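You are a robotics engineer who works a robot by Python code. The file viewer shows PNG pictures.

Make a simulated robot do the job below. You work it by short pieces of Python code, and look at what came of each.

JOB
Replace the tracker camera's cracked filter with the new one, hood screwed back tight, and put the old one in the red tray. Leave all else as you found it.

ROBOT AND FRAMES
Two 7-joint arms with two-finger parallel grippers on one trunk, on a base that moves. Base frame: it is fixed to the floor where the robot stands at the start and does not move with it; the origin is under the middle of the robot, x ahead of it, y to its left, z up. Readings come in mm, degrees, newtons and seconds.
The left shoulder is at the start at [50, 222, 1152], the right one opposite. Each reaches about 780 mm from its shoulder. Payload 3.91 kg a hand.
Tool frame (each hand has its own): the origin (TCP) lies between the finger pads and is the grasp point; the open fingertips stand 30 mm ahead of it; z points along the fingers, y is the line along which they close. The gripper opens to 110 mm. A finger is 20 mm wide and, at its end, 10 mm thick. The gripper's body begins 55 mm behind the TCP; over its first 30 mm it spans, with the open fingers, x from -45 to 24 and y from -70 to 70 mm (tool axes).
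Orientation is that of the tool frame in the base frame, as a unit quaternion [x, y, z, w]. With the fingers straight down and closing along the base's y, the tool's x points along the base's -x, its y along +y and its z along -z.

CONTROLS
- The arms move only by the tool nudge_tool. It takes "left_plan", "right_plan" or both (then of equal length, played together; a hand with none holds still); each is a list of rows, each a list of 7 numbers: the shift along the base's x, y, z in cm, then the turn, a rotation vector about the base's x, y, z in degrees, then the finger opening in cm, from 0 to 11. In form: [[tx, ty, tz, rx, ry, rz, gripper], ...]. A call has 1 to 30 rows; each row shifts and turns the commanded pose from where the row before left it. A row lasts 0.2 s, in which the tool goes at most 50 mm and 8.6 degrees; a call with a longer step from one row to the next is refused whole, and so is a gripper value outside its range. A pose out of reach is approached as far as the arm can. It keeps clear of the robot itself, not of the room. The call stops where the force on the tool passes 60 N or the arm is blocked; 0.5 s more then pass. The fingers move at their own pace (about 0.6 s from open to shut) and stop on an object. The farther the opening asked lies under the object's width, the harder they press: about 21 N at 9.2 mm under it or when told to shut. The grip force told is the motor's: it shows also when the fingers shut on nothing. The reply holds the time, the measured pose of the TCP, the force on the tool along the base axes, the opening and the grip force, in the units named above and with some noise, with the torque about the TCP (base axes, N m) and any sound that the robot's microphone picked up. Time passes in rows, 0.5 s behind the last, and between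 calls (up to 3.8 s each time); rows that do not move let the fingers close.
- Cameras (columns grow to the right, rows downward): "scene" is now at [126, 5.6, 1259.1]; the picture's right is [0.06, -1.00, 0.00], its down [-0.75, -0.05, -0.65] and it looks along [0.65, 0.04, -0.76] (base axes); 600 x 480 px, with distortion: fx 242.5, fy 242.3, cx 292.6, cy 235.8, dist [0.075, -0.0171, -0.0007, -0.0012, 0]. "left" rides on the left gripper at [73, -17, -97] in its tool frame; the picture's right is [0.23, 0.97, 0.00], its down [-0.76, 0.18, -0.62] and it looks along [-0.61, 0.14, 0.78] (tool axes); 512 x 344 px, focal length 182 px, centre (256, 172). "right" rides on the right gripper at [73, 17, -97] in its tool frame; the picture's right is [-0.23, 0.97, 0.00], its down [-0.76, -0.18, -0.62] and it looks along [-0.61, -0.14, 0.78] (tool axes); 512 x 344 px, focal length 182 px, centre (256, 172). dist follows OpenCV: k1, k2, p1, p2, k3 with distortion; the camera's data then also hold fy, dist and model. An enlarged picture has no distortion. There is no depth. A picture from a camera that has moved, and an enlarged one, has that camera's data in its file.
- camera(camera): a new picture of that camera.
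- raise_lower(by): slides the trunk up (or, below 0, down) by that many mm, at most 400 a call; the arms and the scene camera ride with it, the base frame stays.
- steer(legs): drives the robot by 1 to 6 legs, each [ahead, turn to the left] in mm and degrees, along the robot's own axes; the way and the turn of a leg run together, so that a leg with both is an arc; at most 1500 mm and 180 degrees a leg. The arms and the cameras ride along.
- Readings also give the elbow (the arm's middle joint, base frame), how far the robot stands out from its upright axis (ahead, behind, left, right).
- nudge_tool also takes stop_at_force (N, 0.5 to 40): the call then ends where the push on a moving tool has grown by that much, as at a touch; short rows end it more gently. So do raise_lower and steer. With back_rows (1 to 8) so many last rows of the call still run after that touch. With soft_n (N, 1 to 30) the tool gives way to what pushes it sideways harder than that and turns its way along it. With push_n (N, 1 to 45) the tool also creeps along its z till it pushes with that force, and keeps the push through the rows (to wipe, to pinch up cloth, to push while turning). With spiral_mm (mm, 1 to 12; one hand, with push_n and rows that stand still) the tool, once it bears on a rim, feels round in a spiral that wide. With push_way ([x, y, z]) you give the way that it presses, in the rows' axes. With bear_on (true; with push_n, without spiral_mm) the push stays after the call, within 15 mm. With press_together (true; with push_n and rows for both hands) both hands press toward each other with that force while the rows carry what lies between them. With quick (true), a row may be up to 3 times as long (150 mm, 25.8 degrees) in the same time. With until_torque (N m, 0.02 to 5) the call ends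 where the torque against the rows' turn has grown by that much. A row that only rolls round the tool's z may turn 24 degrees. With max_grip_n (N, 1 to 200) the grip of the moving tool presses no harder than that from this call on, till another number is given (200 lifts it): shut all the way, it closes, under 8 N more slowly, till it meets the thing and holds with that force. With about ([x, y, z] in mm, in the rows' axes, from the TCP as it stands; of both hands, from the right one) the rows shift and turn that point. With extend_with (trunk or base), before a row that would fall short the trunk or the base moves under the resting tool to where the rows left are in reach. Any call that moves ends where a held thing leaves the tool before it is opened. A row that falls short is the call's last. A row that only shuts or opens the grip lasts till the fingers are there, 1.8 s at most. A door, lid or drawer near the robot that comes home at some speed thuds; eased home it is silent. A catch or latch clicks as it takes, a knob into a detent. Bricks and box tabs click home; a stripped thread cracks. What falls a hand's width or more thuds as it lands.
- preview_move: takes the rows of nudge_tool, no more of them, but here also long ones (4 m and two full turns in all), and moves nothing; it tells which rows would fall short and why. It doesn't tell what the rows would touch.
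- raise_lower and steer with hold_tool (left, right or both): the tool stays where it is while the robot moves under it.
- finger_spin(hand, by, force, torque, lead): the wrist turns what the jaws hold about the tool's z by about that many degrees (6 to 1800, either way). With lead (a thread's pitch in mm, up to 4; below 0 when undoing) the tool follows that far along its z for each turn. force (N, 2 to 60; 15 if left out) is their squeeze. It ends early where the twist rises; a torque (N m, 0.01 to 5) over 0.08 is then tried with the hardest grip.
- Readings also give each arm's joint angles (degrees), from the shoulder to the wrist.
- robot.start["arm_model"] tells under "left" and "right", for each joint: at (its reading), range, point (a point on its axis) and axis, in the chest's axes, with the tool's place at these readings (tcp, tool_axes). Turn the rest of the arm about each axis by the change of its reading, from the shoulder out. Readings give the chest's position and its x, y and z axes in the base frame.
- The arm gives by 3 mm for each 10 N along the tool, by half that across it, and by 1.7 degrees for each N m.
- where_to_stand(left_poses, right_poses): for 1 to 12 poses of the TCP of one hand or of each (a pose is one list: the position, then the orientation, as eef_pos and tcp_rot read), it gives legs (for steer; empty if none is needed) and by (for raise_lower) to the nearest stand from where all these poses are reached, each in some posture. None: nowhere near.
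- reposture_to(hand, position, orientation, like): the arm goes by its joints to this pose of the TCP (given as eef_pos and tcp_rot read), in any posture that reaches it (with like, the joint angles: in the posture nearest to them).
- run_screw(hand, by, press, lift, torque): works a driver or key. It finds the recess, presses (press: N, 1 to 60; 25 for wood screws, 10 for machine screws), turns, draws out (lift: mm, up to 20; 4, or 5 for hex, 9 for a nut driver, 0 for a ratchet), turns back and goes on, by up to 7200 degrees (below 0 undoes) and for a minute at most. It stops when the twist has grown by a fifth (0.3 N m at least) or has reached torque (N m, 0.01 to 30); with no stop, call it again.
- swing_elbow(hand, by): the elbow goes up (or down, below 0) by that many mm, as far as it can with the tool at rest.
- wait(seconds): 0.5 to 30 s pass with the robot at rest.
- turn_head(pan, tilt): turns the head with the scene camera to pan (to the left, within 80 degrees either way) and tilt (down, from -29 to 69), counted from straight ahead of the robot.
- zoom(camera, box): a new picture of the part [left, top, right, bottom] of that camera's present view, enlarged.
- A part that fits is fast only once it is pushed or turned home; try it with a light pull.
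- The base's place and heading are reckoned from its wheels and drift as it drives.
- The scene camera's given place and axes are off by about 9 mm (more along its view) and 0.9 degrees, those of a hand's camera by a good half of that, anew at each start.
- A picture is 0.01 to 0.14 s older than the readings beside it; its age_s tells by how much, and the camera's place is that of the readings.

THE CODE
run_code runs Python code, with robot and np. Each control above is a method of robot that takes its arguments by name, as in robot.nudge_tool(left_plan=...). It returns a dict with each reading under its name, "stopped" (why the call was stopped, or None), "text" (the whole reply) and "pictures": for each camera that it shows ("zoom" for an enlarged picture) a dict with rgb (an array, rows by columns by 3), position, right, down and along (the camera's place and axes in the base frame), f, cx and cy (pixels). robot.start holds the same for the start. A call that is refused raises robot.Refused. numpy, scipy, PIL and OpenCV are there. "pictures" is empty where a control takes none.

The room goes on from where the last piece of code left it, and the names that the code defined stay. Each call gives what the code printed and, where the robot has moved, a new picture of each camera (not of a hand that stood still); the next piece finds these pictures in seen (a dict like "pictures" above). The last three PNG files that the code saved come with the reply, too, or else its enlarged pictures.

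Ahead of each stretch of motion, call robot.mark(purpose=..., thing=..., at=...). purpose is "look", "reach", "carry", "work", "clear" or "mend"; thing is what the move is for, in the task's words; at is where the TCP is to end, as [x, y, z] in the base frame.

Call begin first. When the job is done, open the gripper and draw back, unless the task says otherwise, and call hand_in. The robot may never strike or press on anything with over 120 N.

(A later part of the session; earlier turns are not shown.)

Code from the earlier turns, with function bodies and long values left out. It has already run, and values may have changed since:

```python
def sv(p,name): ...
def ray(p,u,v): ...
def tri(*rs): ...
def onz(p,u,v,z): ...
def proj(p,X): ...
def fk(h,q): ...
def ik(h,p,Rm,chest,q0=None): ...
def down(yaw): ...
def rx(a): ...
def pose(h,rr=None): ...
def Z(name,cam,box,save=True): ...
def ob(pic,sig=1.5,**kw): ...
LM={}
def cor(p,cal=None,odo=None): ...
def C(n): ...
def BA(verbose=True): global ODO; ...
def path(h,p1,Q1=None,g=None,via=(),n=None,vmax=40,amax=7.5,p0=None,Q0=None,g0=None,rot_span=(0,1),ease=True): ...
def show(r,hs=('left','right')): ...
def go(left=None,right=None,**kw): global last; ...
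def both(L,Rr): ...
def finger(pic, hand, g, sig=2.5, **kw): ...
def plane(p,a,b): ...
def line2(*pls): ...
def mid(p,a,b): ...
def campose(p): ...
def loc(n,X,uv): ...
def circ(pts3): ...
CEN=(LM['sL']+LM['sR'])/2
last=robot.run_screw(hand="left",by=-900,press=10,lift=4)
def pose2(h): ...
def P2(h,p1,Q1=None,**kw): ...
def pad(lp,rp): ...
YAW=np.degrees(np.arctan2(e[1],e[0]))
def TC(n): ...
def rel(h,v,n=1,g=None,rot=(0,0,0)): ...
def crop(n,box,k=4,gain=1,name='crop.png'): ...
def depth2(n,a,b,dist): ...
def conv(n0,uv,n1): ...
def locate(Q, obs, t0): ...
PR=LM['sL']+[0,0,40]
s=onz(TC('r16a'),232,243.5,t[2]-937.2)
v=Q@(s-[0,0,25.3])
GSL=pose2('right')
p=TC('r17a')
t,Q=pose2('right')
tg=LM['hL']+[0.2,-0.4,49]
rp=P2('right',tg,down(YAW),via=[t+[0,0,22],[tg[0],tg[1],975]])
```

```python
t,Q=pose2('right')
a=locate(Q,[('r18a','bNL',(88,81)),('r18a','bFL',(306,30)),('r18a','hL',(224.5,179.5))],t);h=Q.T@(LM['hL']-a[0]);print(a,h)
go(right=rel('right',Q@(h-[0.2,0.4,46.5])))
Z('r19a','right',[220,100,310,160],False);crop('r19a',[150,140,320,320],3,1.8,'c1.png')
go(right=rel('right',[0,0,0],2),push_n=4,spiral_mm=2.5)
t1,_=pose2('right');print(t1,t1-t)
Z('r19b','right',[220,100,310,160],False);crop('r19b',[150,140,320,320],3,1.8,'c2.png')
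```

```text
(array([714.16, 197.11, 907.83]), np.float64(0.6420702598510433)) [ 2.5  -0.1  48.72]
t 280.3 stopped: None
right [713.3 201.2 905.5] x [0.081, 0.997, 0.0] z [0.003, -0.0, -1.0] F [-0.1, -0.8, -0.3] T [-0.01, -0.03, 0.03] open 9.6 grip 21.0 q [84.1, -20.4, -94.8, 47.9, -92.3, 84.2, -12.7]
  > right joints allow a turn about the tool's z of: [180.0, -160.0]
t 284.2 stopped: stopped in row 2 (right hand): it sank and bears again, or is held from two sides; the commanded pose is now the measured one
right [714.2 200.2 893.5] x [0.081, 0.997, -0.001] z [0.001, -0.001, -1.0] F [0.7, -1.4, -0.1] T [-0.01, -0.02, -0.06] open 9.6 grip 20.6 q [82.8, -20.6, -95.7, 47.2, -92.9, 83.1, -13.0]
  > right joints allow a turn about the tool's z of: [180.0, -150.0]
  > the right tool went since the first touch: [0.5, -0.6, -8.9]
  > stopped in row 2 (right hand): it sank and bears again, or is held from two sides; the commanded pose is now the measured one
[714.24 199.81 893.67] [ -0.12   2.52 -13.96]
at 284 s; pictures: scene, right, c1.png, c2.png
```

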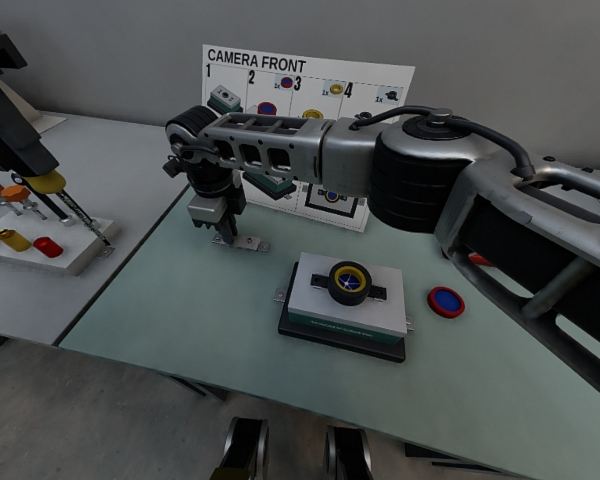

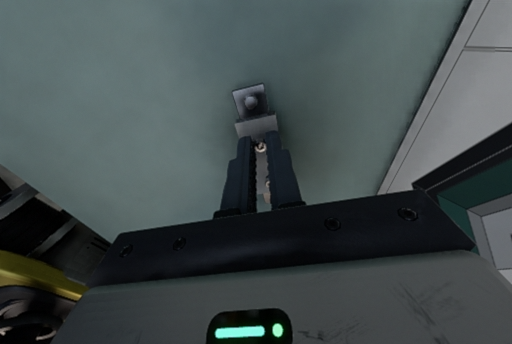

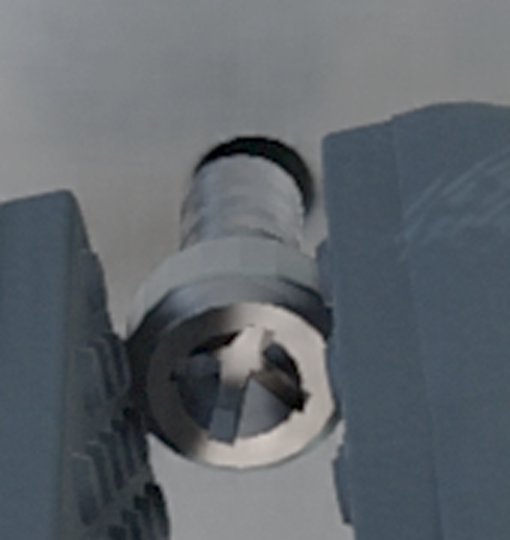

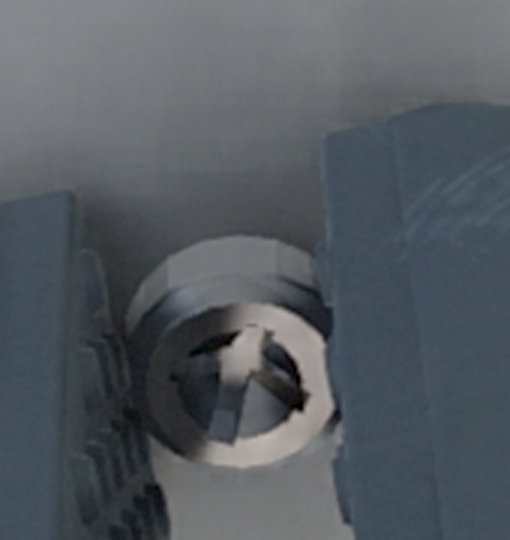

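```python
t,Q=pose2('right');HOLD_L=t.copy()
robot.mark(purpose="clear",thing="left hood screw",at=t.tolist())
go(right=[[0]*6+[2.0]])
PHD=np.array([CEN[0],CEN[1],963.])
robot.mark(purpose="reach",thing="hood",at=PHD.tolist())
rp=P2('right',PHD,down(YAW),g=78,via=[[t[0],t[1],1010],[PHD[0],PHD[1],1030]]);rp[0][6]=2.0
go(right=rp+[[0]*7])
GHOOD=pose2('right');print(GHOOD[0])
Z('r20a','right',[130,20,390,195])
if 50<last['right_opening']<62:
    robot.mark(purpose="carry",thing="hood",at=(PHD+[0,0,30]).tolist())
    go(right=rel('right',[0,0,30],6),stop_at_force=10)
    Z('r20b','right',[130,20,390,195]);Z('s20a','scene',[205,215,415,345]);UPHOOD=pose2('right')
```

```text
t 284.8 stopped: None
right [714.2 200.3 893.5] x [0.081, 0.997, -0.001] z [0.001, -0.001, -1.0] F [0.4, -0.5, -0.5] T [0.01, 0.0, -0.01] open 19.6 grip 0.0 q [82.8, -20.6, -95.7, 47.2, -92.9, 83.1, -13.0]
  > right joints allow a turn about the tool's z of: [180.0, -150.0]
t 288.4 stopped: None
right [594.5 -32.1 961.7] x [0.081, 0.997, 0.0] z [0.003, -0.0, -1.0] F [1.0, 0.1, 0.5] T [-0.02, -0.02, -0.02] open 58.7 grip 21.1 q [88.8, 30.0, -89.3, 126.0, -91.0, 90.7, 14.7]
  > right joints allow a turn about the tool's z of: [150.0, -180.0]
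[595.   -33.08 962.2 ]
t 290.1 stopped: None
right [597.1 -32.  991.7] x [0.083, 0.997, -0.001] z [0.007, -0.002, -1.0] F [-0.8, 0.5, 0.0] T [-0.01, 0.01, 0.02] open 58.7 grip 21.3 q [91.8, 29.6, -86.0, 125.1, -86.1, 93.1, 14.4]
  > right joints allow a turn about the tool's z of: [160.0, -180.0]
at 290 s; pictures: scene, right, r20a.png, r20b.png, s20a.png
```

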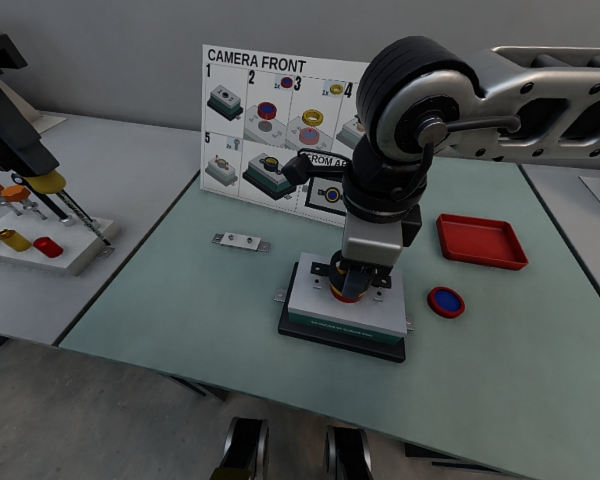

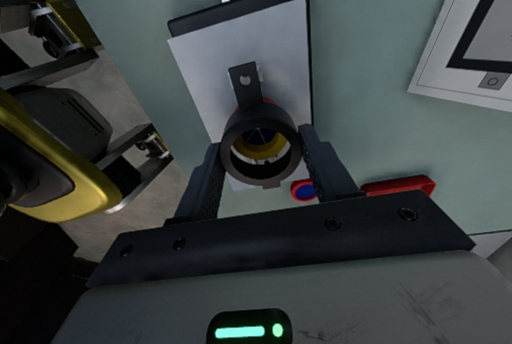

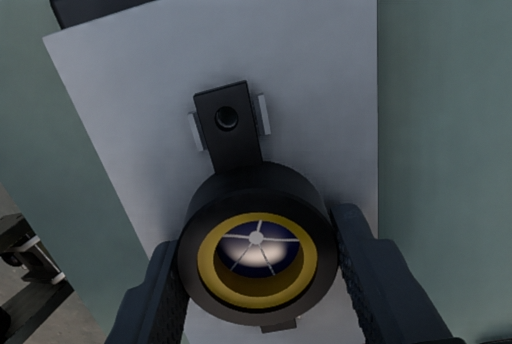

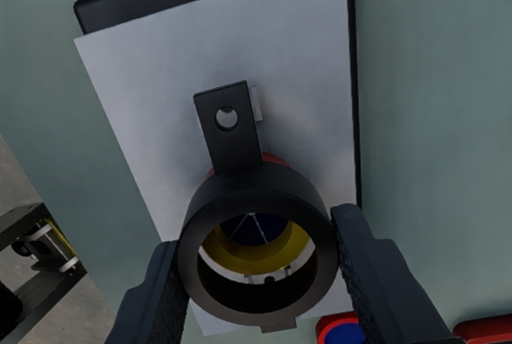

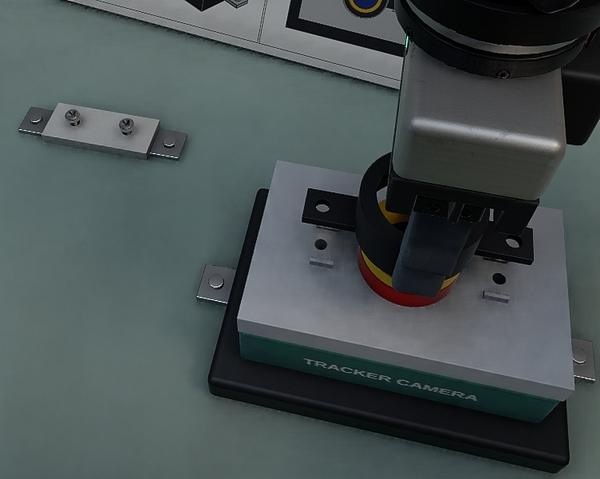

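```python
t,Q=pose2('right');PHT=np.array([640,-315,887.])
print([onz(C('s1e'),*uv,872).round(0).tolist() for uv in ((301,336),(436,354),(476,441),(318,417))])
robot.mark(purpose="carry",thing="hood",at=PHT.tolist())
go(right=P2('right',PHT+[0,0,6],down(YAW),via=[t+[0,-4,14],[PHT[0],PHT[1],1000]]))
go(right=rel('right',[0,0,-8],4),stop_at_force=2.5)
HOOD_T=pose2('right');print(HOOD_T[0])
Z('s21a','scene',[305,250,395,315]);Z('r21a','right',[130,20,390,195])
```

```text
[[834.0, -239.0, 872.0], [824.0, -365.0, 872.0], [718.0, -357.0, 872.0], [727.0, -229.0, 872.0]]
t 292.8 stopped: None
right [ 640.3 -315.   893.1] x [0.083, 0.997, 0.001] z [-0.004, 0.002, -1.0] F [0.7, -0.3, -1.0] T [0.02, 0.03, 0.0] open 58.7 grip 20.7 q [73.5, 82.9, -87.7, 121.8, -99.0, 79.2, -41.7]
  > right joints allow a turn about the tool's z of: [210.0, -130.0]
t 294.2 stopped: stopped in row 4 (right hand): the force on the tool changed by as much as was asked; the commanded pose now lies on the row's line, as far along as the tool got
right [ 638.9 -315.4  888.3] x [0.083, 0.997, 0.001] z [-0.004, 0.002, -1.0] F [0.2, 1.2, 1.1] T [-0.05, 0.05, -0.01] open 58.7 grip 20.8 q [72.8, 82.7, -87.9, 121.6, -99.6, 78.5, -41.5]
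  > right joints allow a turn about the tool's z of: [210.0, -130.0]
  > stopped in row 4 (right hand): the force on the tool changed by as much as was asked; the commanded pose now lies on the row's line, as far along as the tool got
[ 639.88 -314.84  888.92]
at 294 s; pictures: scene, right, s21a.png, r21a.png
```

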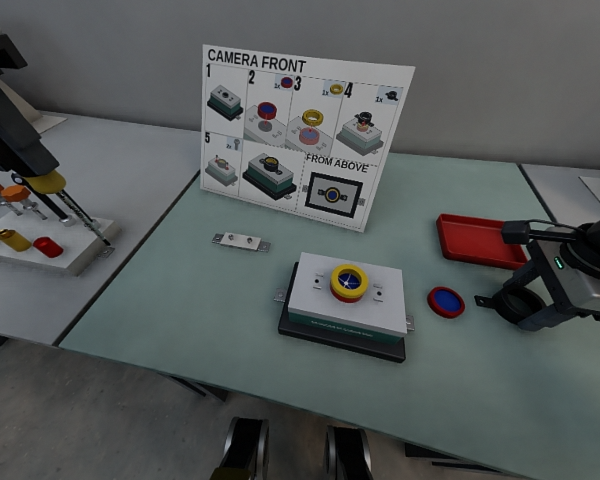

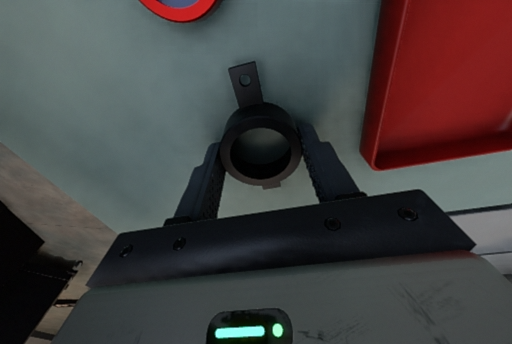

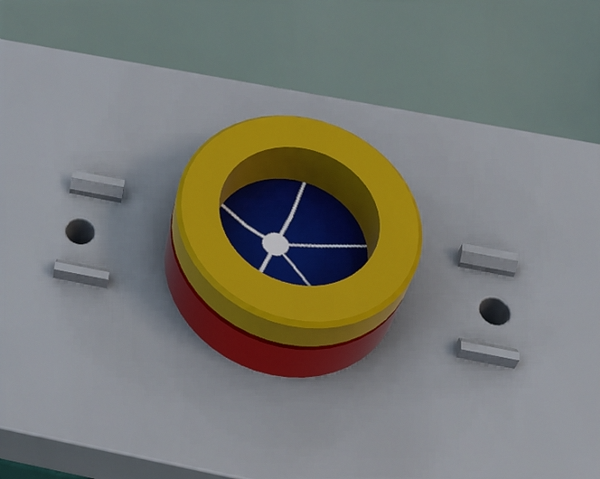

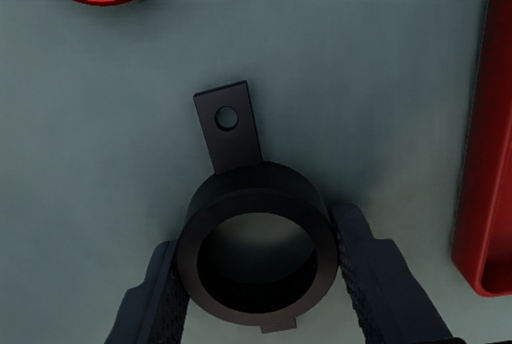

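```python
p=C('s21a');ZP=LM['pFR'][2]
a=onz(p,80,231,ZP);b=onz(p,494.5,311,ZP);c=(a+b)/2;print(ZP,a,b,c)
for z in (946,948,950): print(z,circ(np.array([onz(p,*uv,z) for uv in ((220,205),(287,147),(380,226),(312,286))])),circ(np.array([onz(p,*uv,z) for uv in ((178,200),(285,116),(420,235),(312,321))])))
cb=circ(np.array([onz(p,*uv,ZP) for uv in ((172,295),(215,349),(298,377),(370,352))]));print('filter foot',cb)
def oncyl(p,uv,c,r):
    o,d=ray(p,*uv);oc=o[:2]-c[:2];A=d[:2]@d[:2];B=oc@d[:2];k=(-B-np.sqrt(B*B-A*(oc@oc-r*r)))/A;return o+k*d
for uv in ((298,377),(302,348),(306,327)): print(oncyl(p,uv,c,26))
Z('s21b','scene',[420,278,476,323])
p=C('s21b');print(proj(p,LM['nf']),LM['nf'])
```

```text
924.8318844385758 [599.33  14.17 924.83] [591.69 -77.7  924.83] [595.51 -31.76 924.83]
946 [597.43 -31.91  17.05] [597.52 -31.58  25.46]
948 [596.2  -31.57  16.94] [596.28 -31.24  25.3 ]
950 [594.96 -31.23  16.83] [595.04 -30.9   25.13]
filter foot [596.02 -31.36  26.05]
[569.67 -34.65 925.85]
[569.56 -33.25 939.37]
[569.52 -32.52 948.65]
[292.49 239.46] [ 629.22 -204.62  864.01]
at 294 s; pictures: s21b.png
```

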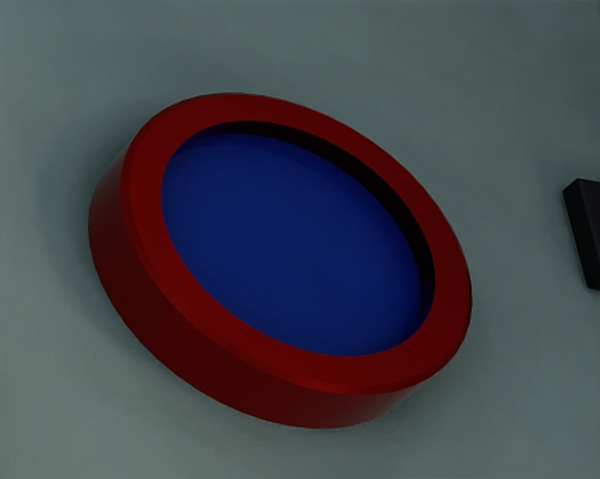

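```python
t,Q=pose2('right');CEN=np.array([595.6,-31.5,924.8])
robot.mark(purpose="clear",thing="hood",at=t.tolist())
go(right=[[0]*6+[7.2]])
PRG=np.array([CEN[0],CEN[1],972.])
robot.mark(purpose="reach",thing="yellow ring",at=PRG.tolist())
go(right=P2('right',PRG,down(YAW),via=[[t[0],t[1],1005],[PRG[0],PRG[1],1015]]))
t,Q=pose2('right');print(t)
Z('s22a','scene',[305,250,395,315]);Z('r22a','right',[130,20,390,195])
```

```text
t 294.8 stopped: None
right [ 638.9 -315.4  888.3] x [0.083, 0.997, 0.001] z [-0.004, 0.002, -1.0] F [-0.2, 0.5, 0.1] T [0.03, 0.02, 0.03] open 71.9 grip 0.0 q [72.8, 82.7, -88.0, 121.6, -99.6, 78.5, -41.5]
  > right joints allow a turn about the tool's z of: [210.0, -130.0]
t 297.7 stopped: None
right [592.2 -31.1 970.6] x [0.083, 0.997, -0.003] z [-0.0, -0.003, -1.0] F [0.0, 0.3, 0.2] T [0.01, -0.04, 0.01] open 71.9 grip 0.1 q [86.3, 29.0, -85.1, 125.9, -90.6, 94.6, 15.4]
  > right joints allow a turn about the tool's z of: [150.0, -180.0]
[592.16 -31.02 970.83]
at 298 s; pictures: scene, right, s22a.png, r22a.png
```

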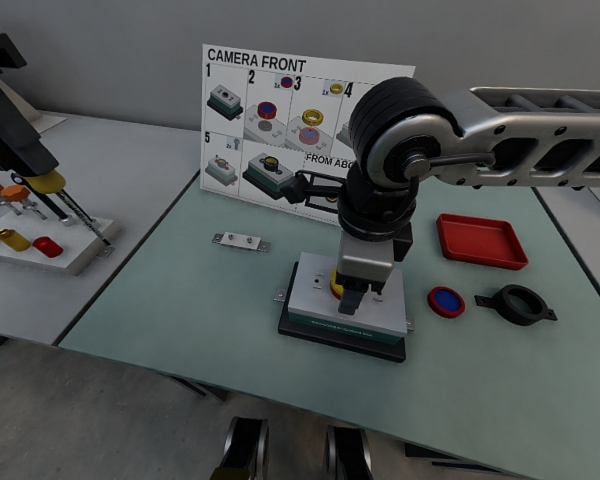

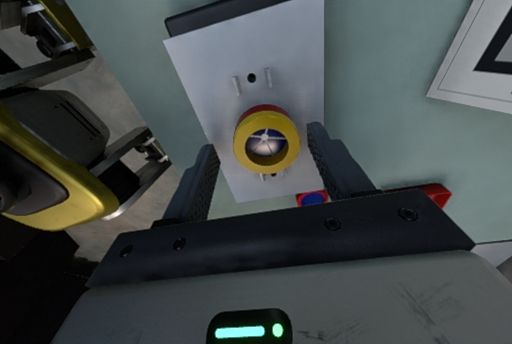

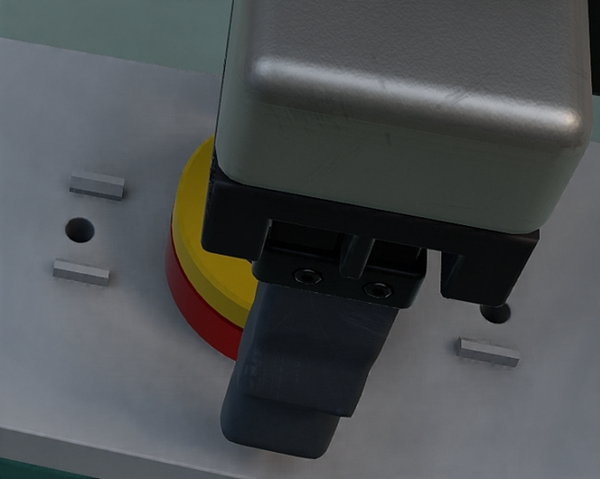

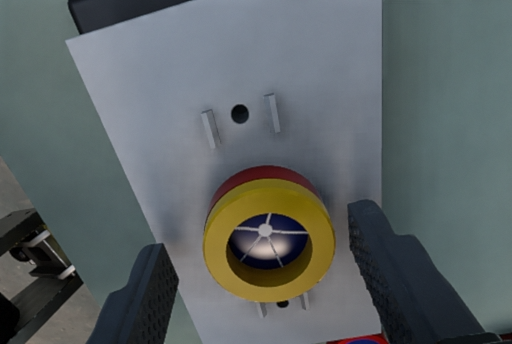

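```python
LM['tL']=np.array([599.35,14.4,924.8]);LM['tR']=np.array([591.8,-77.6,924.8])
a=locate(Q,[('r22a','tL',(240,114)),('r22a','tR',(283,303)),('r22a','pNL',(66,41)),('r22a','crack',(265.5,230))],t);print(a,t)
tt=(a[0]+t)/2
go(right=rel('right',PRG-tt,1,g=62)+[[0]*7])
GRING=pose2('right');print(GRING[0]);Z('r23a','right',[130,20,390,195])
if 47<last['right_opening']<55:
    robot.mark(purpose="carry",thing="yellow ring",at=(PRG+[0,0,10]).tolist())
    go(right=rel('right',[0,0,10],2),stop_at_force=10)
    Z('r23b','right',[130,20,390,195]);Z('s23a','scene',[305,250,395,315])
```

```text
(array([591.78, -30.6 , 971.98]), np.float64(2.1808327770114326)) [592.16 -31.02 970.83]
t 298.6 stopped: None
right [594.8 -32.  972.3] x [0.083, 0.997, -0.003] z [-0.0, -0.003, -1.0] F [-0.5, 0.4, -0.4] T [-0.01, -0.02, 0.02] open 51.0 grip 21.3 q [86.4, 29.4, -84.9, 125.2, -90.4, 94.7, 14.4]
  > right joints allow a turn about the tool's z of: [160.0, -180.0]
[595.91 -32.13 972.39]
t 299.4 stopped: None
right [597.  -32.9 979.8] x [0.083, 0.997, -0.003] z [-0.003, -0.003, -1.0] F [0.2, 0.3, -0.8] T [0.0, 0.0, 0.01] open 51.0 grip 21.1 q [87.3, 29.5, -83.8, 125.0, -88.9, 95.5, 14.2]
  > right joints allow a turn about the tool's z of: [150.0, -180.0]
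at 299 s; pictures: scene, right, r23a.png, r23b.png, s23a.png
```

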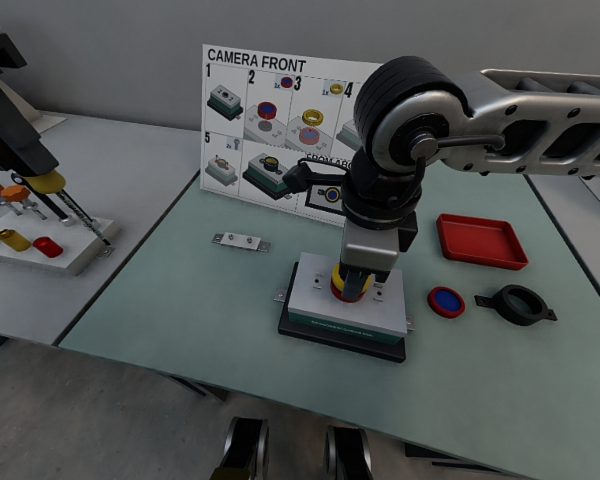

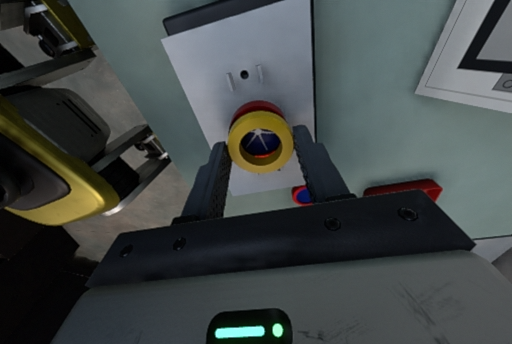

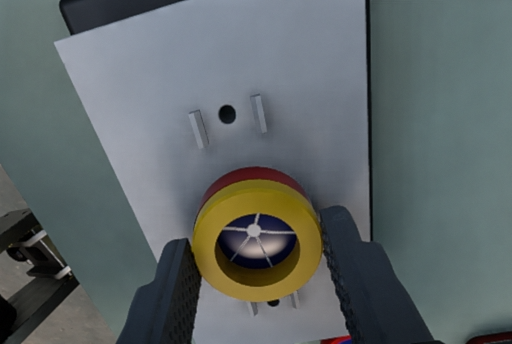

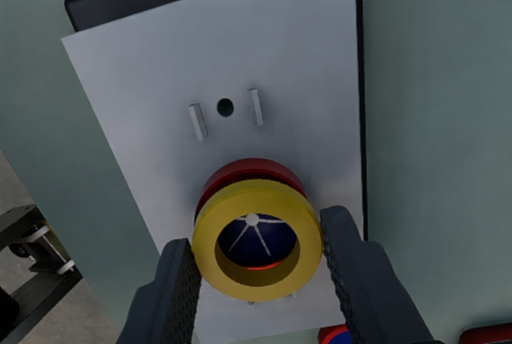

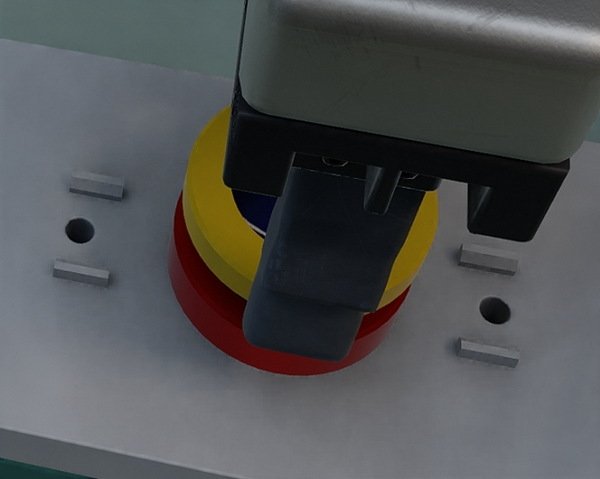

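```python
t,Q=pose2('right');PRT=np.array([730,-162,886.])
robot.mark(purpose="carry",thing="yellow ring",at=PRT.tolist())
go(right=P2('right',PRT+[0,0,7],down(YAW),via=[t+[2,-2,14],[PRT[0],PRT[1],990]]))
go(right=rel('right',[0,0,-12],5),stop_at_force=2.5)
RING_T=pose2('right');print(RING_T[0])
Z('s24a','scene',[305,250,395,315]);Z('s24b','scene',[375,205,455,269])
```

```text
t 301.6 stopped: None
right [ 730.3 -162.1  890.2] x [0.083, 0.997, 0.003] z [0.003, 0.003, -1.0] F [-0.6, 0.1, -0.3] T [0.01, 0.04, 0.02] open 51.0 grip 21.7 q [76.2, 48.1, -86.4, 104.2, -100.7, 85.7, -25.2]
  > right joints allow a turn about the tool's z of: [200.0, -140.0]
t 302.9 stopped: stopped in row 4 (right hand): the force on the tool changed by as much as was asked; the commanded pose now lies on the row's line, as far along as the tool got
right [ 731.1 -162.   887.1] x [0.083, 0.997, 0.004] z [0.002, 0.004, -1.0] F [-0.3, -0.2, 0.1] T [-0.01, 0.02, 0.01] open 51.0 grip 20.9 q [75.9, 48.0, -86.5, 103.8, -100.9, 85.4, -25.3]
  > right joints allow a turn about the tool's z of: [200.0, -140.0]
  > stopped in row 4 (right hand): the force on the tool changed by as much as was asked; the commanded pose now lies on the row's line, as far along as the tool got
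[ 730.8  -161.65  887.75]
at 303 s; pictures: scene, right, s24a.png, s24b.png
```

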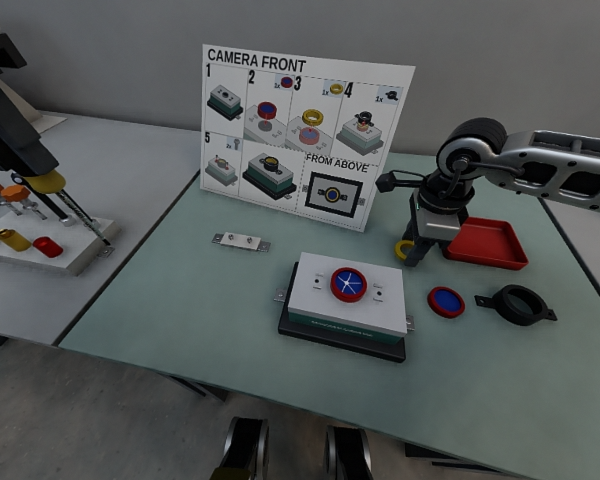

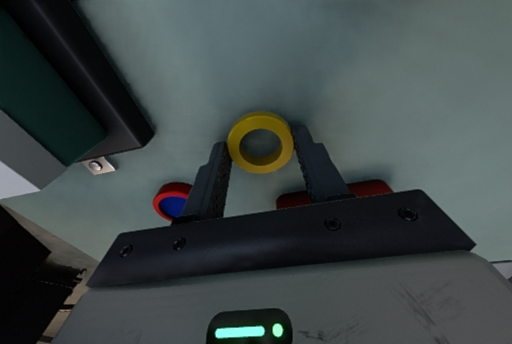

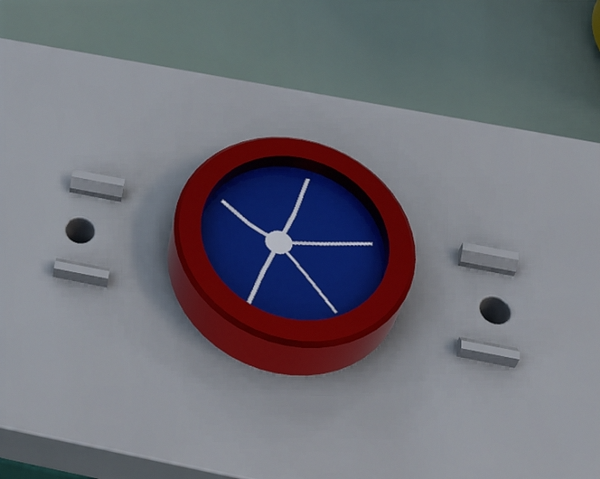

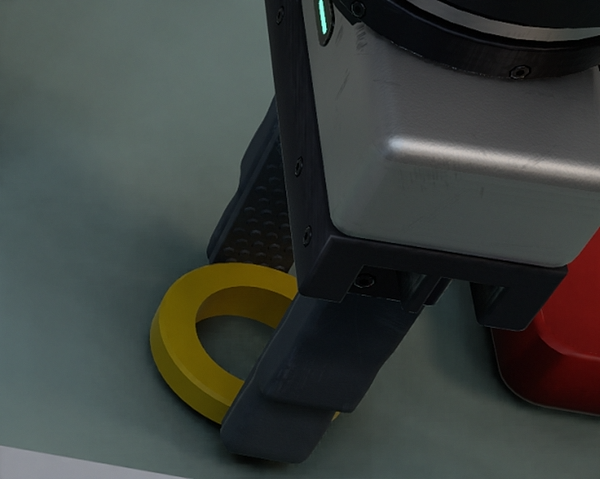

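```python
print('tray corner',tri(ray(C('r21a'),478,291),ray(C('s1e'),474,440)))
t,Q=pose2('right')
robot.mark(purpose="clear",thing="yellow ring",at=t.tolist())
go(right=[[0]*6+[6.8]])
RING_T2=pose2('right')
PF=np.array([CEN[0],CEN[1],959.])
robot.mark(purpose="reach",thing="cracked filter",at=PF.tolist())
go(right=P2('right',PF+[0.7,0,0.5],down(YAW),via=[[t[0],t[1],995],[PF[0],PF[1],1002]])+[[0]*7])
GFIL=pose2('right');print(GFIL[0]);Z('r25a','right',[130,20,390,195])
if 47<last['right_opening']<55:
    robot.mark(purpose="carry",thing="cracked filter",at=(PF+[0,0,12]).tolist())
    go(right=rel('right',[0,0,12],3),stop_at_force=12)
    Z('r25b','right',[130,20,390,195]);Z('s25a','scene',[385,195,545,323])
```

```text
tray corner (array([ 728.09, -366.  ,  860.5 ]), [0.5, 0.5])
t 303.5 stopped: None
right [ 730.9 -162.3  888.3] x [0.083, 0.997, 0.004] z [0.002, 0.004, -1.0] F [0.1, 0.3, -0.2] T [0.03, 0.0, -0.05] open 67.9 grip 0.0 q [75.8, 48.1, -86.4, 103.8, -100.9, 85.3, -25.4]
  > right joints allow a turn about the tool's z of: [200.0, -140.0]
t 306.8 stopped: None
right [593.4 -29.3 959.1] x [0.083, 0.997, 0.0] z [0.003, -0.0, -1.0] F [0.0, -0.4, 0.3] T [0.01, -0.03, 0.03] open 50.8 grip 20.9 q [84.8, 29.1, -85.0, 125.5, -92.5, 94.6, 14.9]
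  > right joints allow a turn about the tool's z of: [160.0, -180.0]
[594.01 -29.47 960.16]
t 307.8 stopped: None
right [594.9 -31.4 970.5] x [0.083, 0.997, 0.0] z [0.003, -0.0, -1.0] F [0.0, 0.3, -0.8] T [-0.01, 0.0, 0.03] open 50.8 grip 21.0 q [86.0, 29.2, -83.6, 125.6, -90.4, 95.7, 15.0]
  > right joints allow a turn about the tool's z of: [160.0, -180.0]
at 308 s; pictures: scene, right, r25a.png, r25b.png, s25a.png
```

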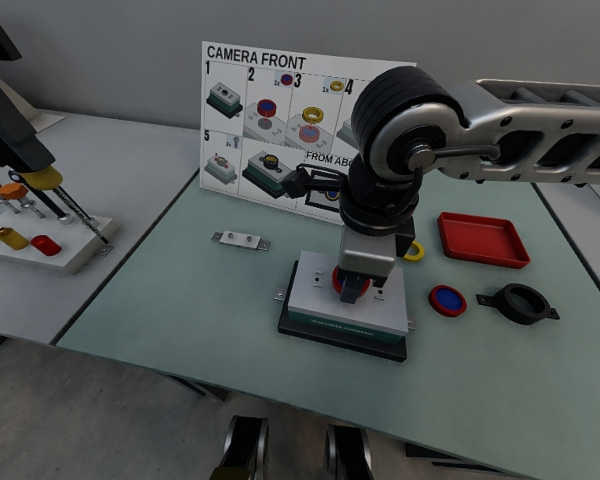

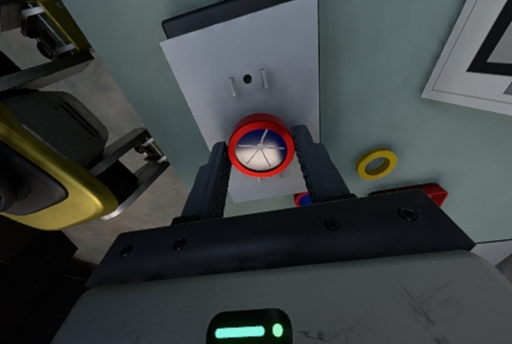

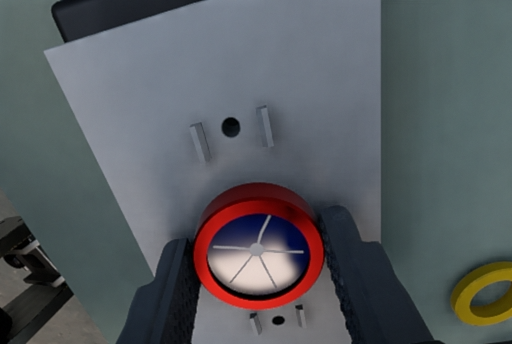

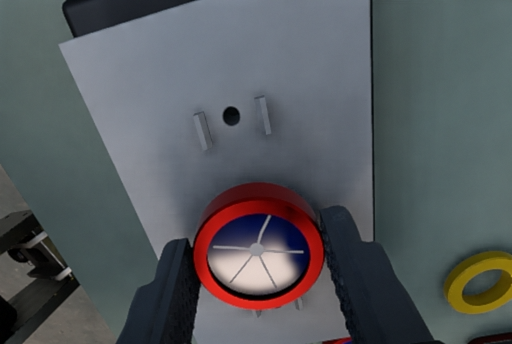

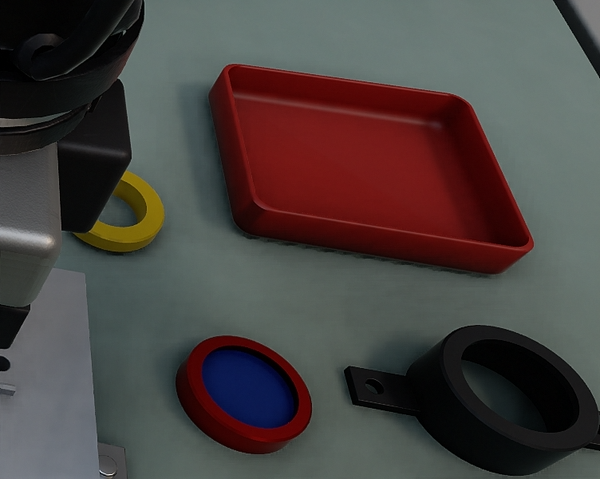

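```python
p=C('s25a');cs=np.array([onz(p,*uv,872) for uv in ((227,66),(465,97),(532,248),(256,205))]);print(cs,onz(p,238,231,850.5),onz(p,500,275,850.5))
PTR=np.r_[cs.mean(0)[:2]+[1,0],888.]
t,Q=pose2('right')
robot.mark(purpose="carry",thing="cracked filter to the red tray",at=PTR.tolist())
go(right=P2('right',PTR+[0,0,8],down(YAW),via=[t+[2,-2,16],[PTR[0],PTR[1],985]]))
go(right=rel('right',[0,0,-12],5),stop_at_force=2.5)
print(pose2('right')[0])
Z('s26a','scene',[305,250,395,315]);Z('s26b','scene',[420,278,476,323])
```

```text
[[ 833.98 -239.82  872.  ]
 [ 825.27 -365.22  872.  ]
 [ 720.45 -355.74  872.  ]
 [ 730.23 -229.74  872.  ]] [ 729.4  -230.11  850.5 ] [ 718.47 -353.79  850.5 ]
t 310.5 stopped: None
right [ 778.4 -296.6  894.3] x [0.083, 0.997, 0.0] z [0.003, -0.0, -1.0] F [0.2, -1.1, -0.9] T [0.02, 0.0, -0.03] open 50.8 grip 20.8 q [76.6, 59.5, -83.5, 89.7, -96.9, 84.7, -51.1]
  > right joints allow a turn about the tool's z of: [220.0, -120.0]
t 312.1 stopped: stopped in row 5 (right hand): the force on the tool changed by as much as was asked; the commanded pose now lies on the row's line, as far along as the tool got
right [ 778.4 -297.3  888.4] x [0.083, 0.997, 0.0] z [0.003, -0.0, -1.0] F [-0.8, -0.3, -0.3] T [0.01, 0.02, 0.02] open 50.8 grip 21.4 q [75.9, 59.2, -83.7, 89.3, -97.2, 83.9, -51.2]
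  > right joints allow a turn about the tool's z of: [220.0, -120.0]
  > stopped in row 5 (right hand): the force on the tool changed by as much as was asked; the commanded pose now lies on the row's line, as far along as the tool got
[ 778.44 -297.36  889.  ]
at 312 s; pictures: scene, right, s26a.png, s26b.png
```

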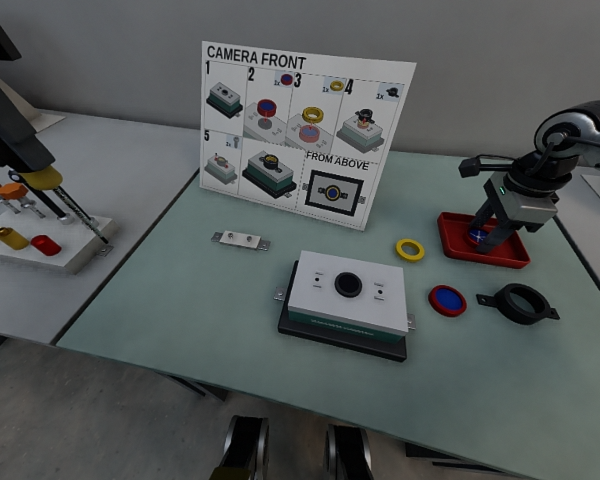

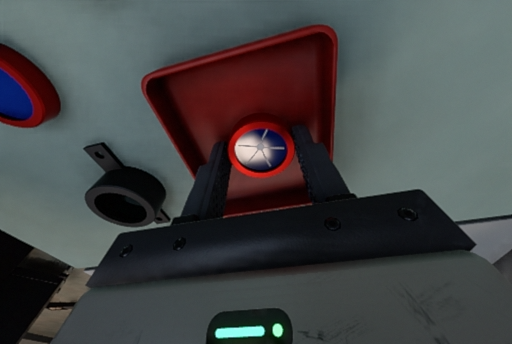

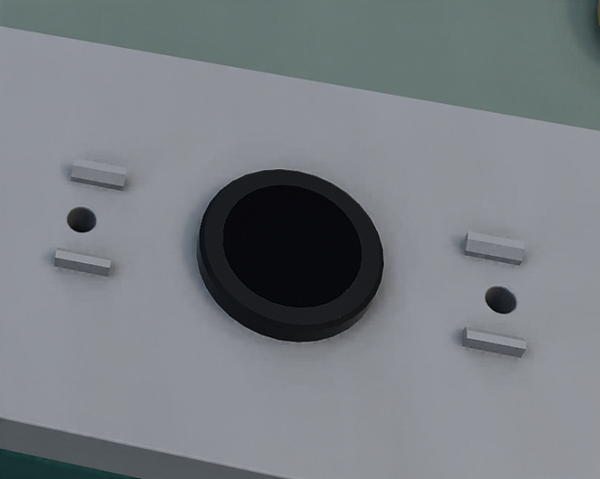

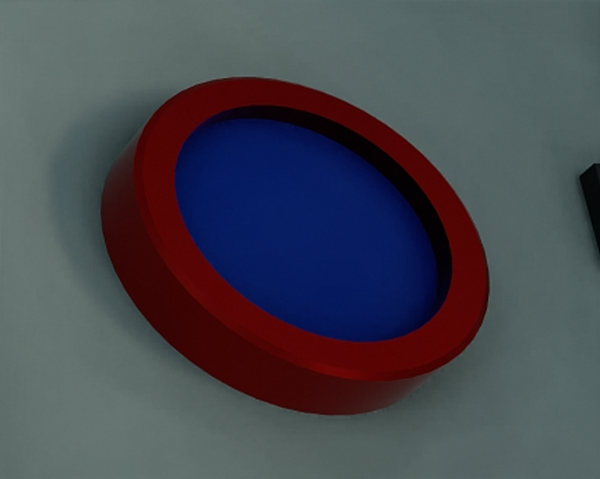

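```python
t,Q=pose2('right')
robot.mark(purpose="clear",thing="cracked filter",at=t.tolist())
go(right=[[0]*6+[6.6]])
PN=np.array([629.3,-204.6,885.8])
robot.mark(purpose="reach",thing="new filter",at=PN.tolist())
go(right=P2('right',PN,down(YAW),via=[[t[0],t[1],945],[PN[0],PN[1],950]])+[[0]*7])
GNEW=pose2('right');print(GNEW[0]);Z('r27a','right',[130,20,390,195])
if 47<last['right_opening']<55:
    t=GNEW[0];tg=np.array([CEN[0],CEN[1],t[2]+74.3+10])
    robot.mark(purpose="carry",thing="new filter",at=(tg-[0,0,10]).tolist())
    go(right=P2('right',tg,down(YAW),via=[[t[0],t[1]-3,1000],[tg[0],tg[1],995]]))
    print(pose2('right')[0],tg);Z('r27b','right',[130,20,390,195]);Z('s27a','scene',[305,250,395,315])
```

```text
t 312.7 stopped: None
right [ 778.3 -297.4  888.3] x [0.083, 0.997, 0.0] z [0.003, -0.0, -1.0] F [-0.3, 0.9, -1.0] T [-0.04, 0.03, 0.01] open 66.2 grip 0.1 q [75.9, 59.2, -83.7, 89.3, -97.2, 83.9, -51.2]
  > right joints allow a turn about the tool's z of: [220.0, -120.0]
t 315.8 stopped: None
right [ 628.  -203.2  884.3] x [0.078, 0.997, -0.0] z [-0.003, 0.0, -1.0] F [-0.6, 0.3, 0.8] T [0.0, 0.03, -0.02] open 50.2 grip 20.6 q [72.8, 65.4, -87.3, 128.3, -103.5, 84.4, -18.1]
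  > right joints allow a turn about the tool's z of: [190.0, -150.0]
[ 628.7  -203.09  884.75]
t 318.0 stopped: None
right [595.4 -32.  969.5] x [0.078, 0.997, -0.0] z [-0.003, 0.0, -1.0] F [0.7, 0.4, 0.0] T [0.04, -0.03, -0.01] open 50.2 grip 21.2 q [85.5, 29.4, -83.1, 125.4, -90.3, 96.1, 14.2]
  > right joints allow a turn about the tool's z of: [160.0, -180.0]
[595.95 -32.18 970.12] [595.6  -31.5  969.05]
at 318 s; pictures: scene, right, r27a.png, r27b.png, s27a.png
```

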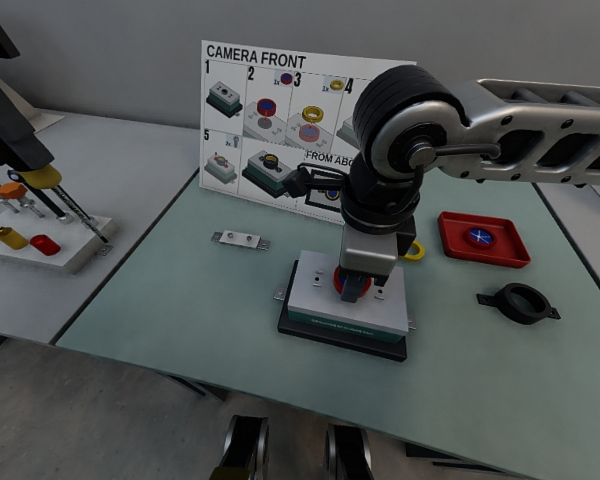

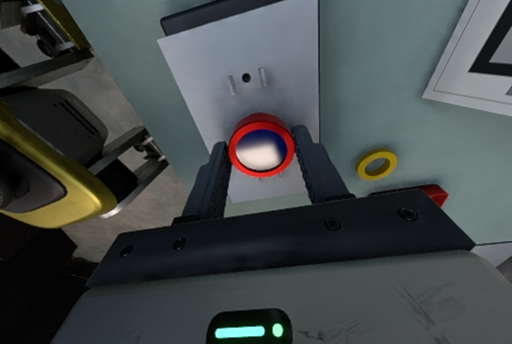

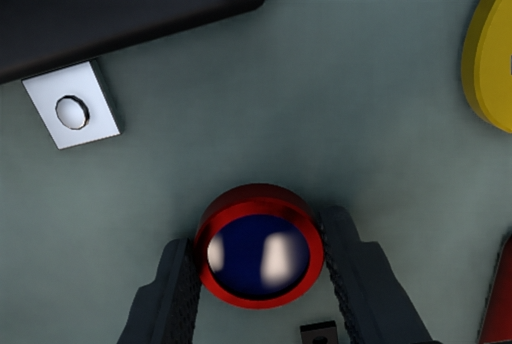

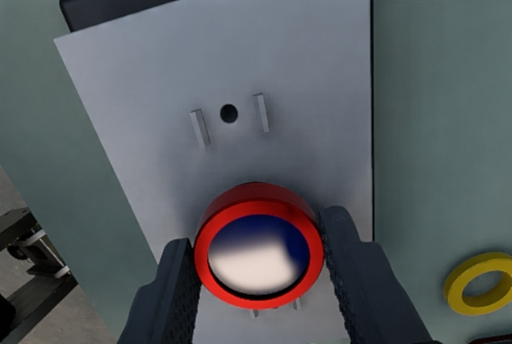

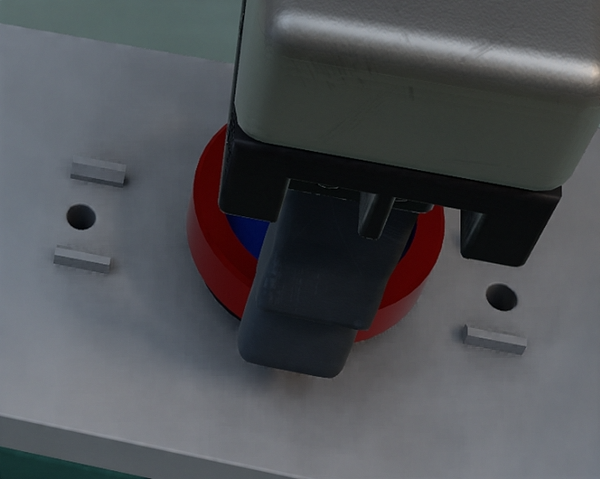

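```python
t,Q=pose2('right')
a=locate(GFIL[1],[('r25a','tL',(231,127.5)),('r25a','tR',(278.5,320.5)),('r25a','pNL',(43.5,51))],t)
b=locate(Q,[('r27b','tL',(229,113.5)),('r27b','pNL',(53.5,39.5))],t)
print(a,GFIL[0],b,t)
# same-camera comparison at the height given by the readings
def at_height(n,l,uv,Q,z):
    o,d=ray(TC(n),*uv);o=Q@o;d=Q@d;X=LM[l];k=(X[2]-z-o[2])/d[2];return X-(o+k*d)
A=at_height('r25a','tL',(231,127.5),GFIL[1],a[0][2]);B=at_height('r27b','tL',(229,113.5),Q,t[2]);print(A,B)
```

```text
(array([595.05, -29.85, 960.3 ]), np.float64(0.6525056266804624)) [594.01 -29.47 960.16] (array([595.97, -32.06, 971.58]), np.float64(0.26631368198930283)) [595.95 -32.18 970.12]
[595.17 -29.76 960.3 ] [595.85 -32.29 970.12]
at 318 s; pictures: none, as the robot has not moved
```

```python
robot.mark(purpose="work",thing="new filter",at=[595,-29.8,959.5])
go(right=rel('right',[-0.7,2.0,-3]))
go(right=rel('right',[0,0,0],2),push_n=10,spiral_mm=3)
print(pose2('right')[0]);Z('r28a','right',[130,20,390,195]);Z('s28a','scene',[305,250,395,315])
```

```text
t 318.6 stopped: None
right [596.1 -30.7 967.9] x [0.086, 0.996, 0.001] z [-0.004, 0.002, -1.0] F [-0.4, -0.1, -0.6] T [-0.03, -0.02, 0.01] open 50.2 grip 20.5 q [85.2, 29.1, -83.4, 125.1, -90.8, 95.9, 14.7]
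  > right joints allow a turn about the tool's z of: [160.0, -180.0]
t 324.4 stopped: stopped in row 2 (right hand): it sank and bears again, or is held from two sides; the commanded pose is now the measured one
right [595.1 -28.5 959.2] x [0.089, 0.996, -0.017] z [-0.001, -0.017, -1.0] F [-0.2, -2.5, 0.0] T [-0.05, 0.0, 0.03] open 50.2 grip 20.8 q [84.6, 28.0, -84.4, 124.6, -92.0, 96.2, 15.3]
  > right joints allow a turn about the tool's z of: [160.0, -180.0]
  > the right tool went since the first touch: [-0.2, 1.3, -0.1]
  > stopped in row 2 (right hand): it sank and bears again, or is held from two sides; the commanded pose is now the measured one
[596.27 -28.83 959.26]
at 324 s; pictures: scene, right, r28a.png, s28a.png
```

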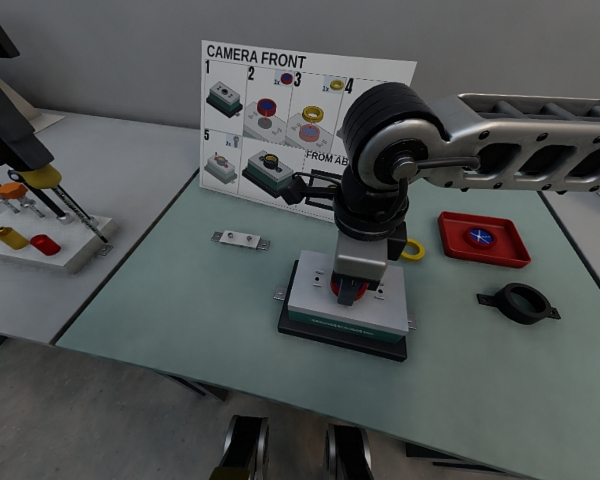

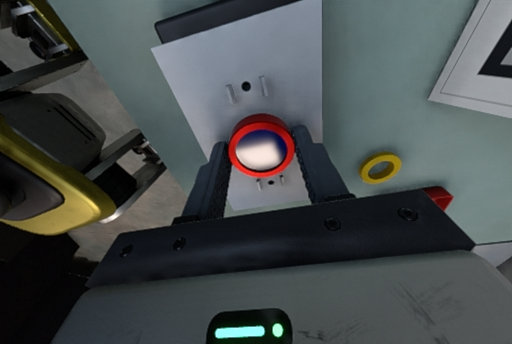

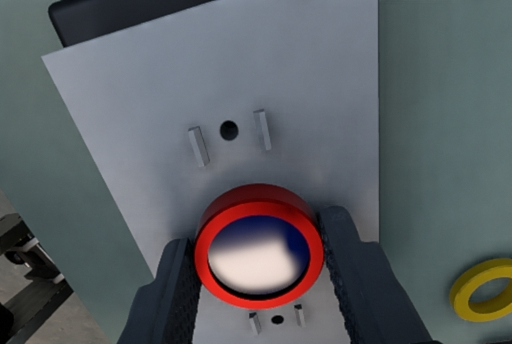

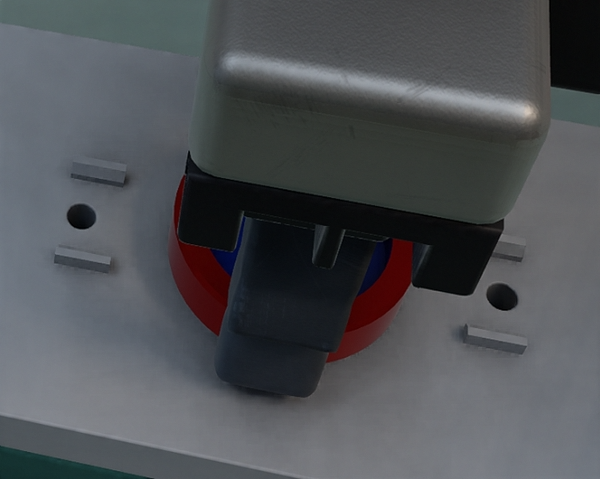

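```python
t,Q=pose2('right')
robot.mark(purpose="clear",thing="new filter",at=t.tolist())
go(right=[[0]*6+[6.8]])
PN=(RING_T[0]+RING_T2[0])/2
robot.mark(purpose="reach",thing="yellow ring",at=PN.tolist())
go(right=P2('right',PN,down(YAW),via=[[t[0],t[1],1000],[PN[0],PN[1],990]])+[[0]*7])
G2=pose2('right');print(G2[0],PN);Z('r29a','right',[130,20,390,195]);Z('s29a','scene',[305,250,395,315])
```

```text
t 324.9 stopped: None
right [595.5 -26.9 960. ] x [0.09, 0.996, -0.018] z [0.001, -0.018, -1.0] F [0.4, 0.2, -0.2] T [0.0, 0.0, -0.02] open 68.5 grip 0.1 q [84.6, 27.8, -84.5, 124.5, -92.0, 96.2, 15.4]
  > right joints allow a turn about the tool's z of: [160.0, -180.0]
t 328.2 stopped: None
right [ 729.4 -161.   887.1] x [0.078, 0.997, 0.001] z [0.001, 0.001, -1.0] F [-0.2, 0.4, 0.2] T [0.0, -0.01, -0.01] open 50.7 grip 21.2 q [75.0, 48.0, -84.3, 104.4, -101.1, 87.0, -25.3]
  > right joints allow a turn about the tool's z of: [200.0, -140.0]
[ 729.08 -161.26  887.75] [ 731.18 -161.88  888.1 ]
at 328 s; pictures: scene, right, r29a.png, s29a.png
```

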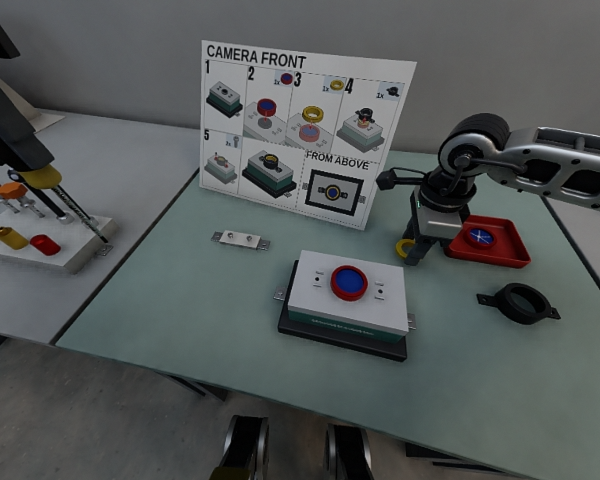

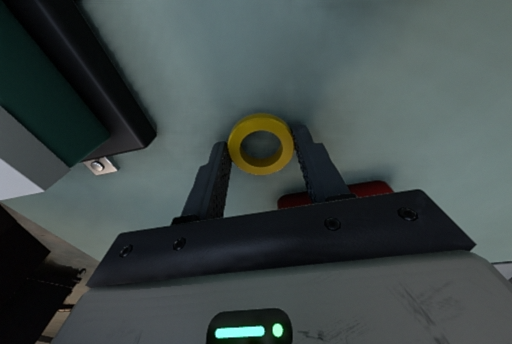

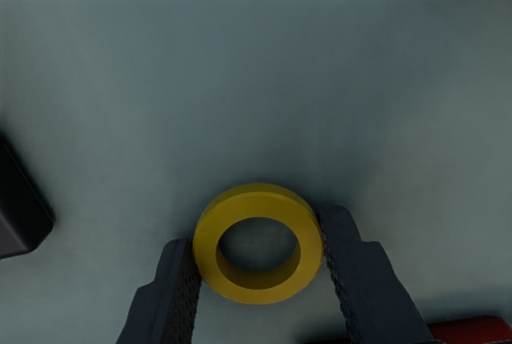

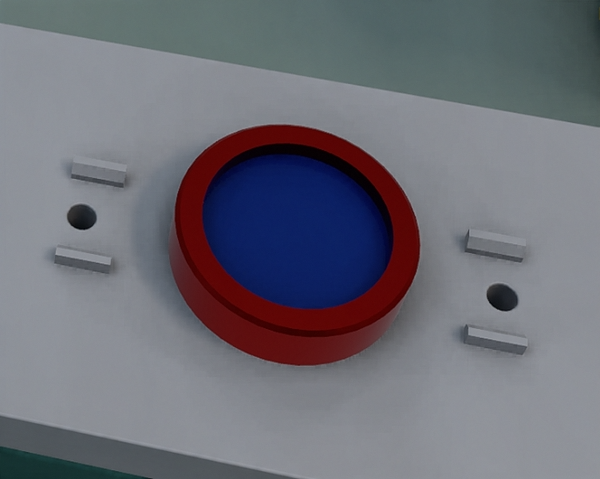

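```python
t,Q=pose2('right')
a=locate(GRING[1],[('r23a','tL',(227,114.5)),('r23a','pNL',(53.5,42)),('r23a','crack',(254,230.5))],GRING[0]);print(a,GRING[0])
SEAT=(a[0]+GRING[0])/2+Q@[0.9,0,0]
robot.mark(purpose="carry",thing="yellow ring",at=SEAT.tolist())
go(right=P2('right',SEAT+[0,0,7],down(YAW),via=[[t[0],t[1],1005],[SEAT[0],SEAT[1],1008]]))
print(pose2('right')[0],SEAT);Z('r30a','right',[130,20,390,195])
```

```text
(array([596.38, -31.64, 973.08]), np.float64(1.1412917348201468)) [595.91 -32.13 972.39]
t 330.7 stopped: None
right [596.2 -32.4 977.1] x [0.089, 0.996, -0.0] z [-0.003, 0.0, -1.0] F [0.3, -0.3, -0.6] T [0.01, -0.02, 0.0] open 50.7 grip 21.2 q [85.5, 29.2, -81.6, 125.1, -89.4, 97.4, 14.6]
  > right joints allow a turn about the tool's z of: [150.0, -180.0]
[596.46 -32.01 977.34] [596.21 -30.99 972.74]
at 331 s; pictures: scene, right, r30a.png
```

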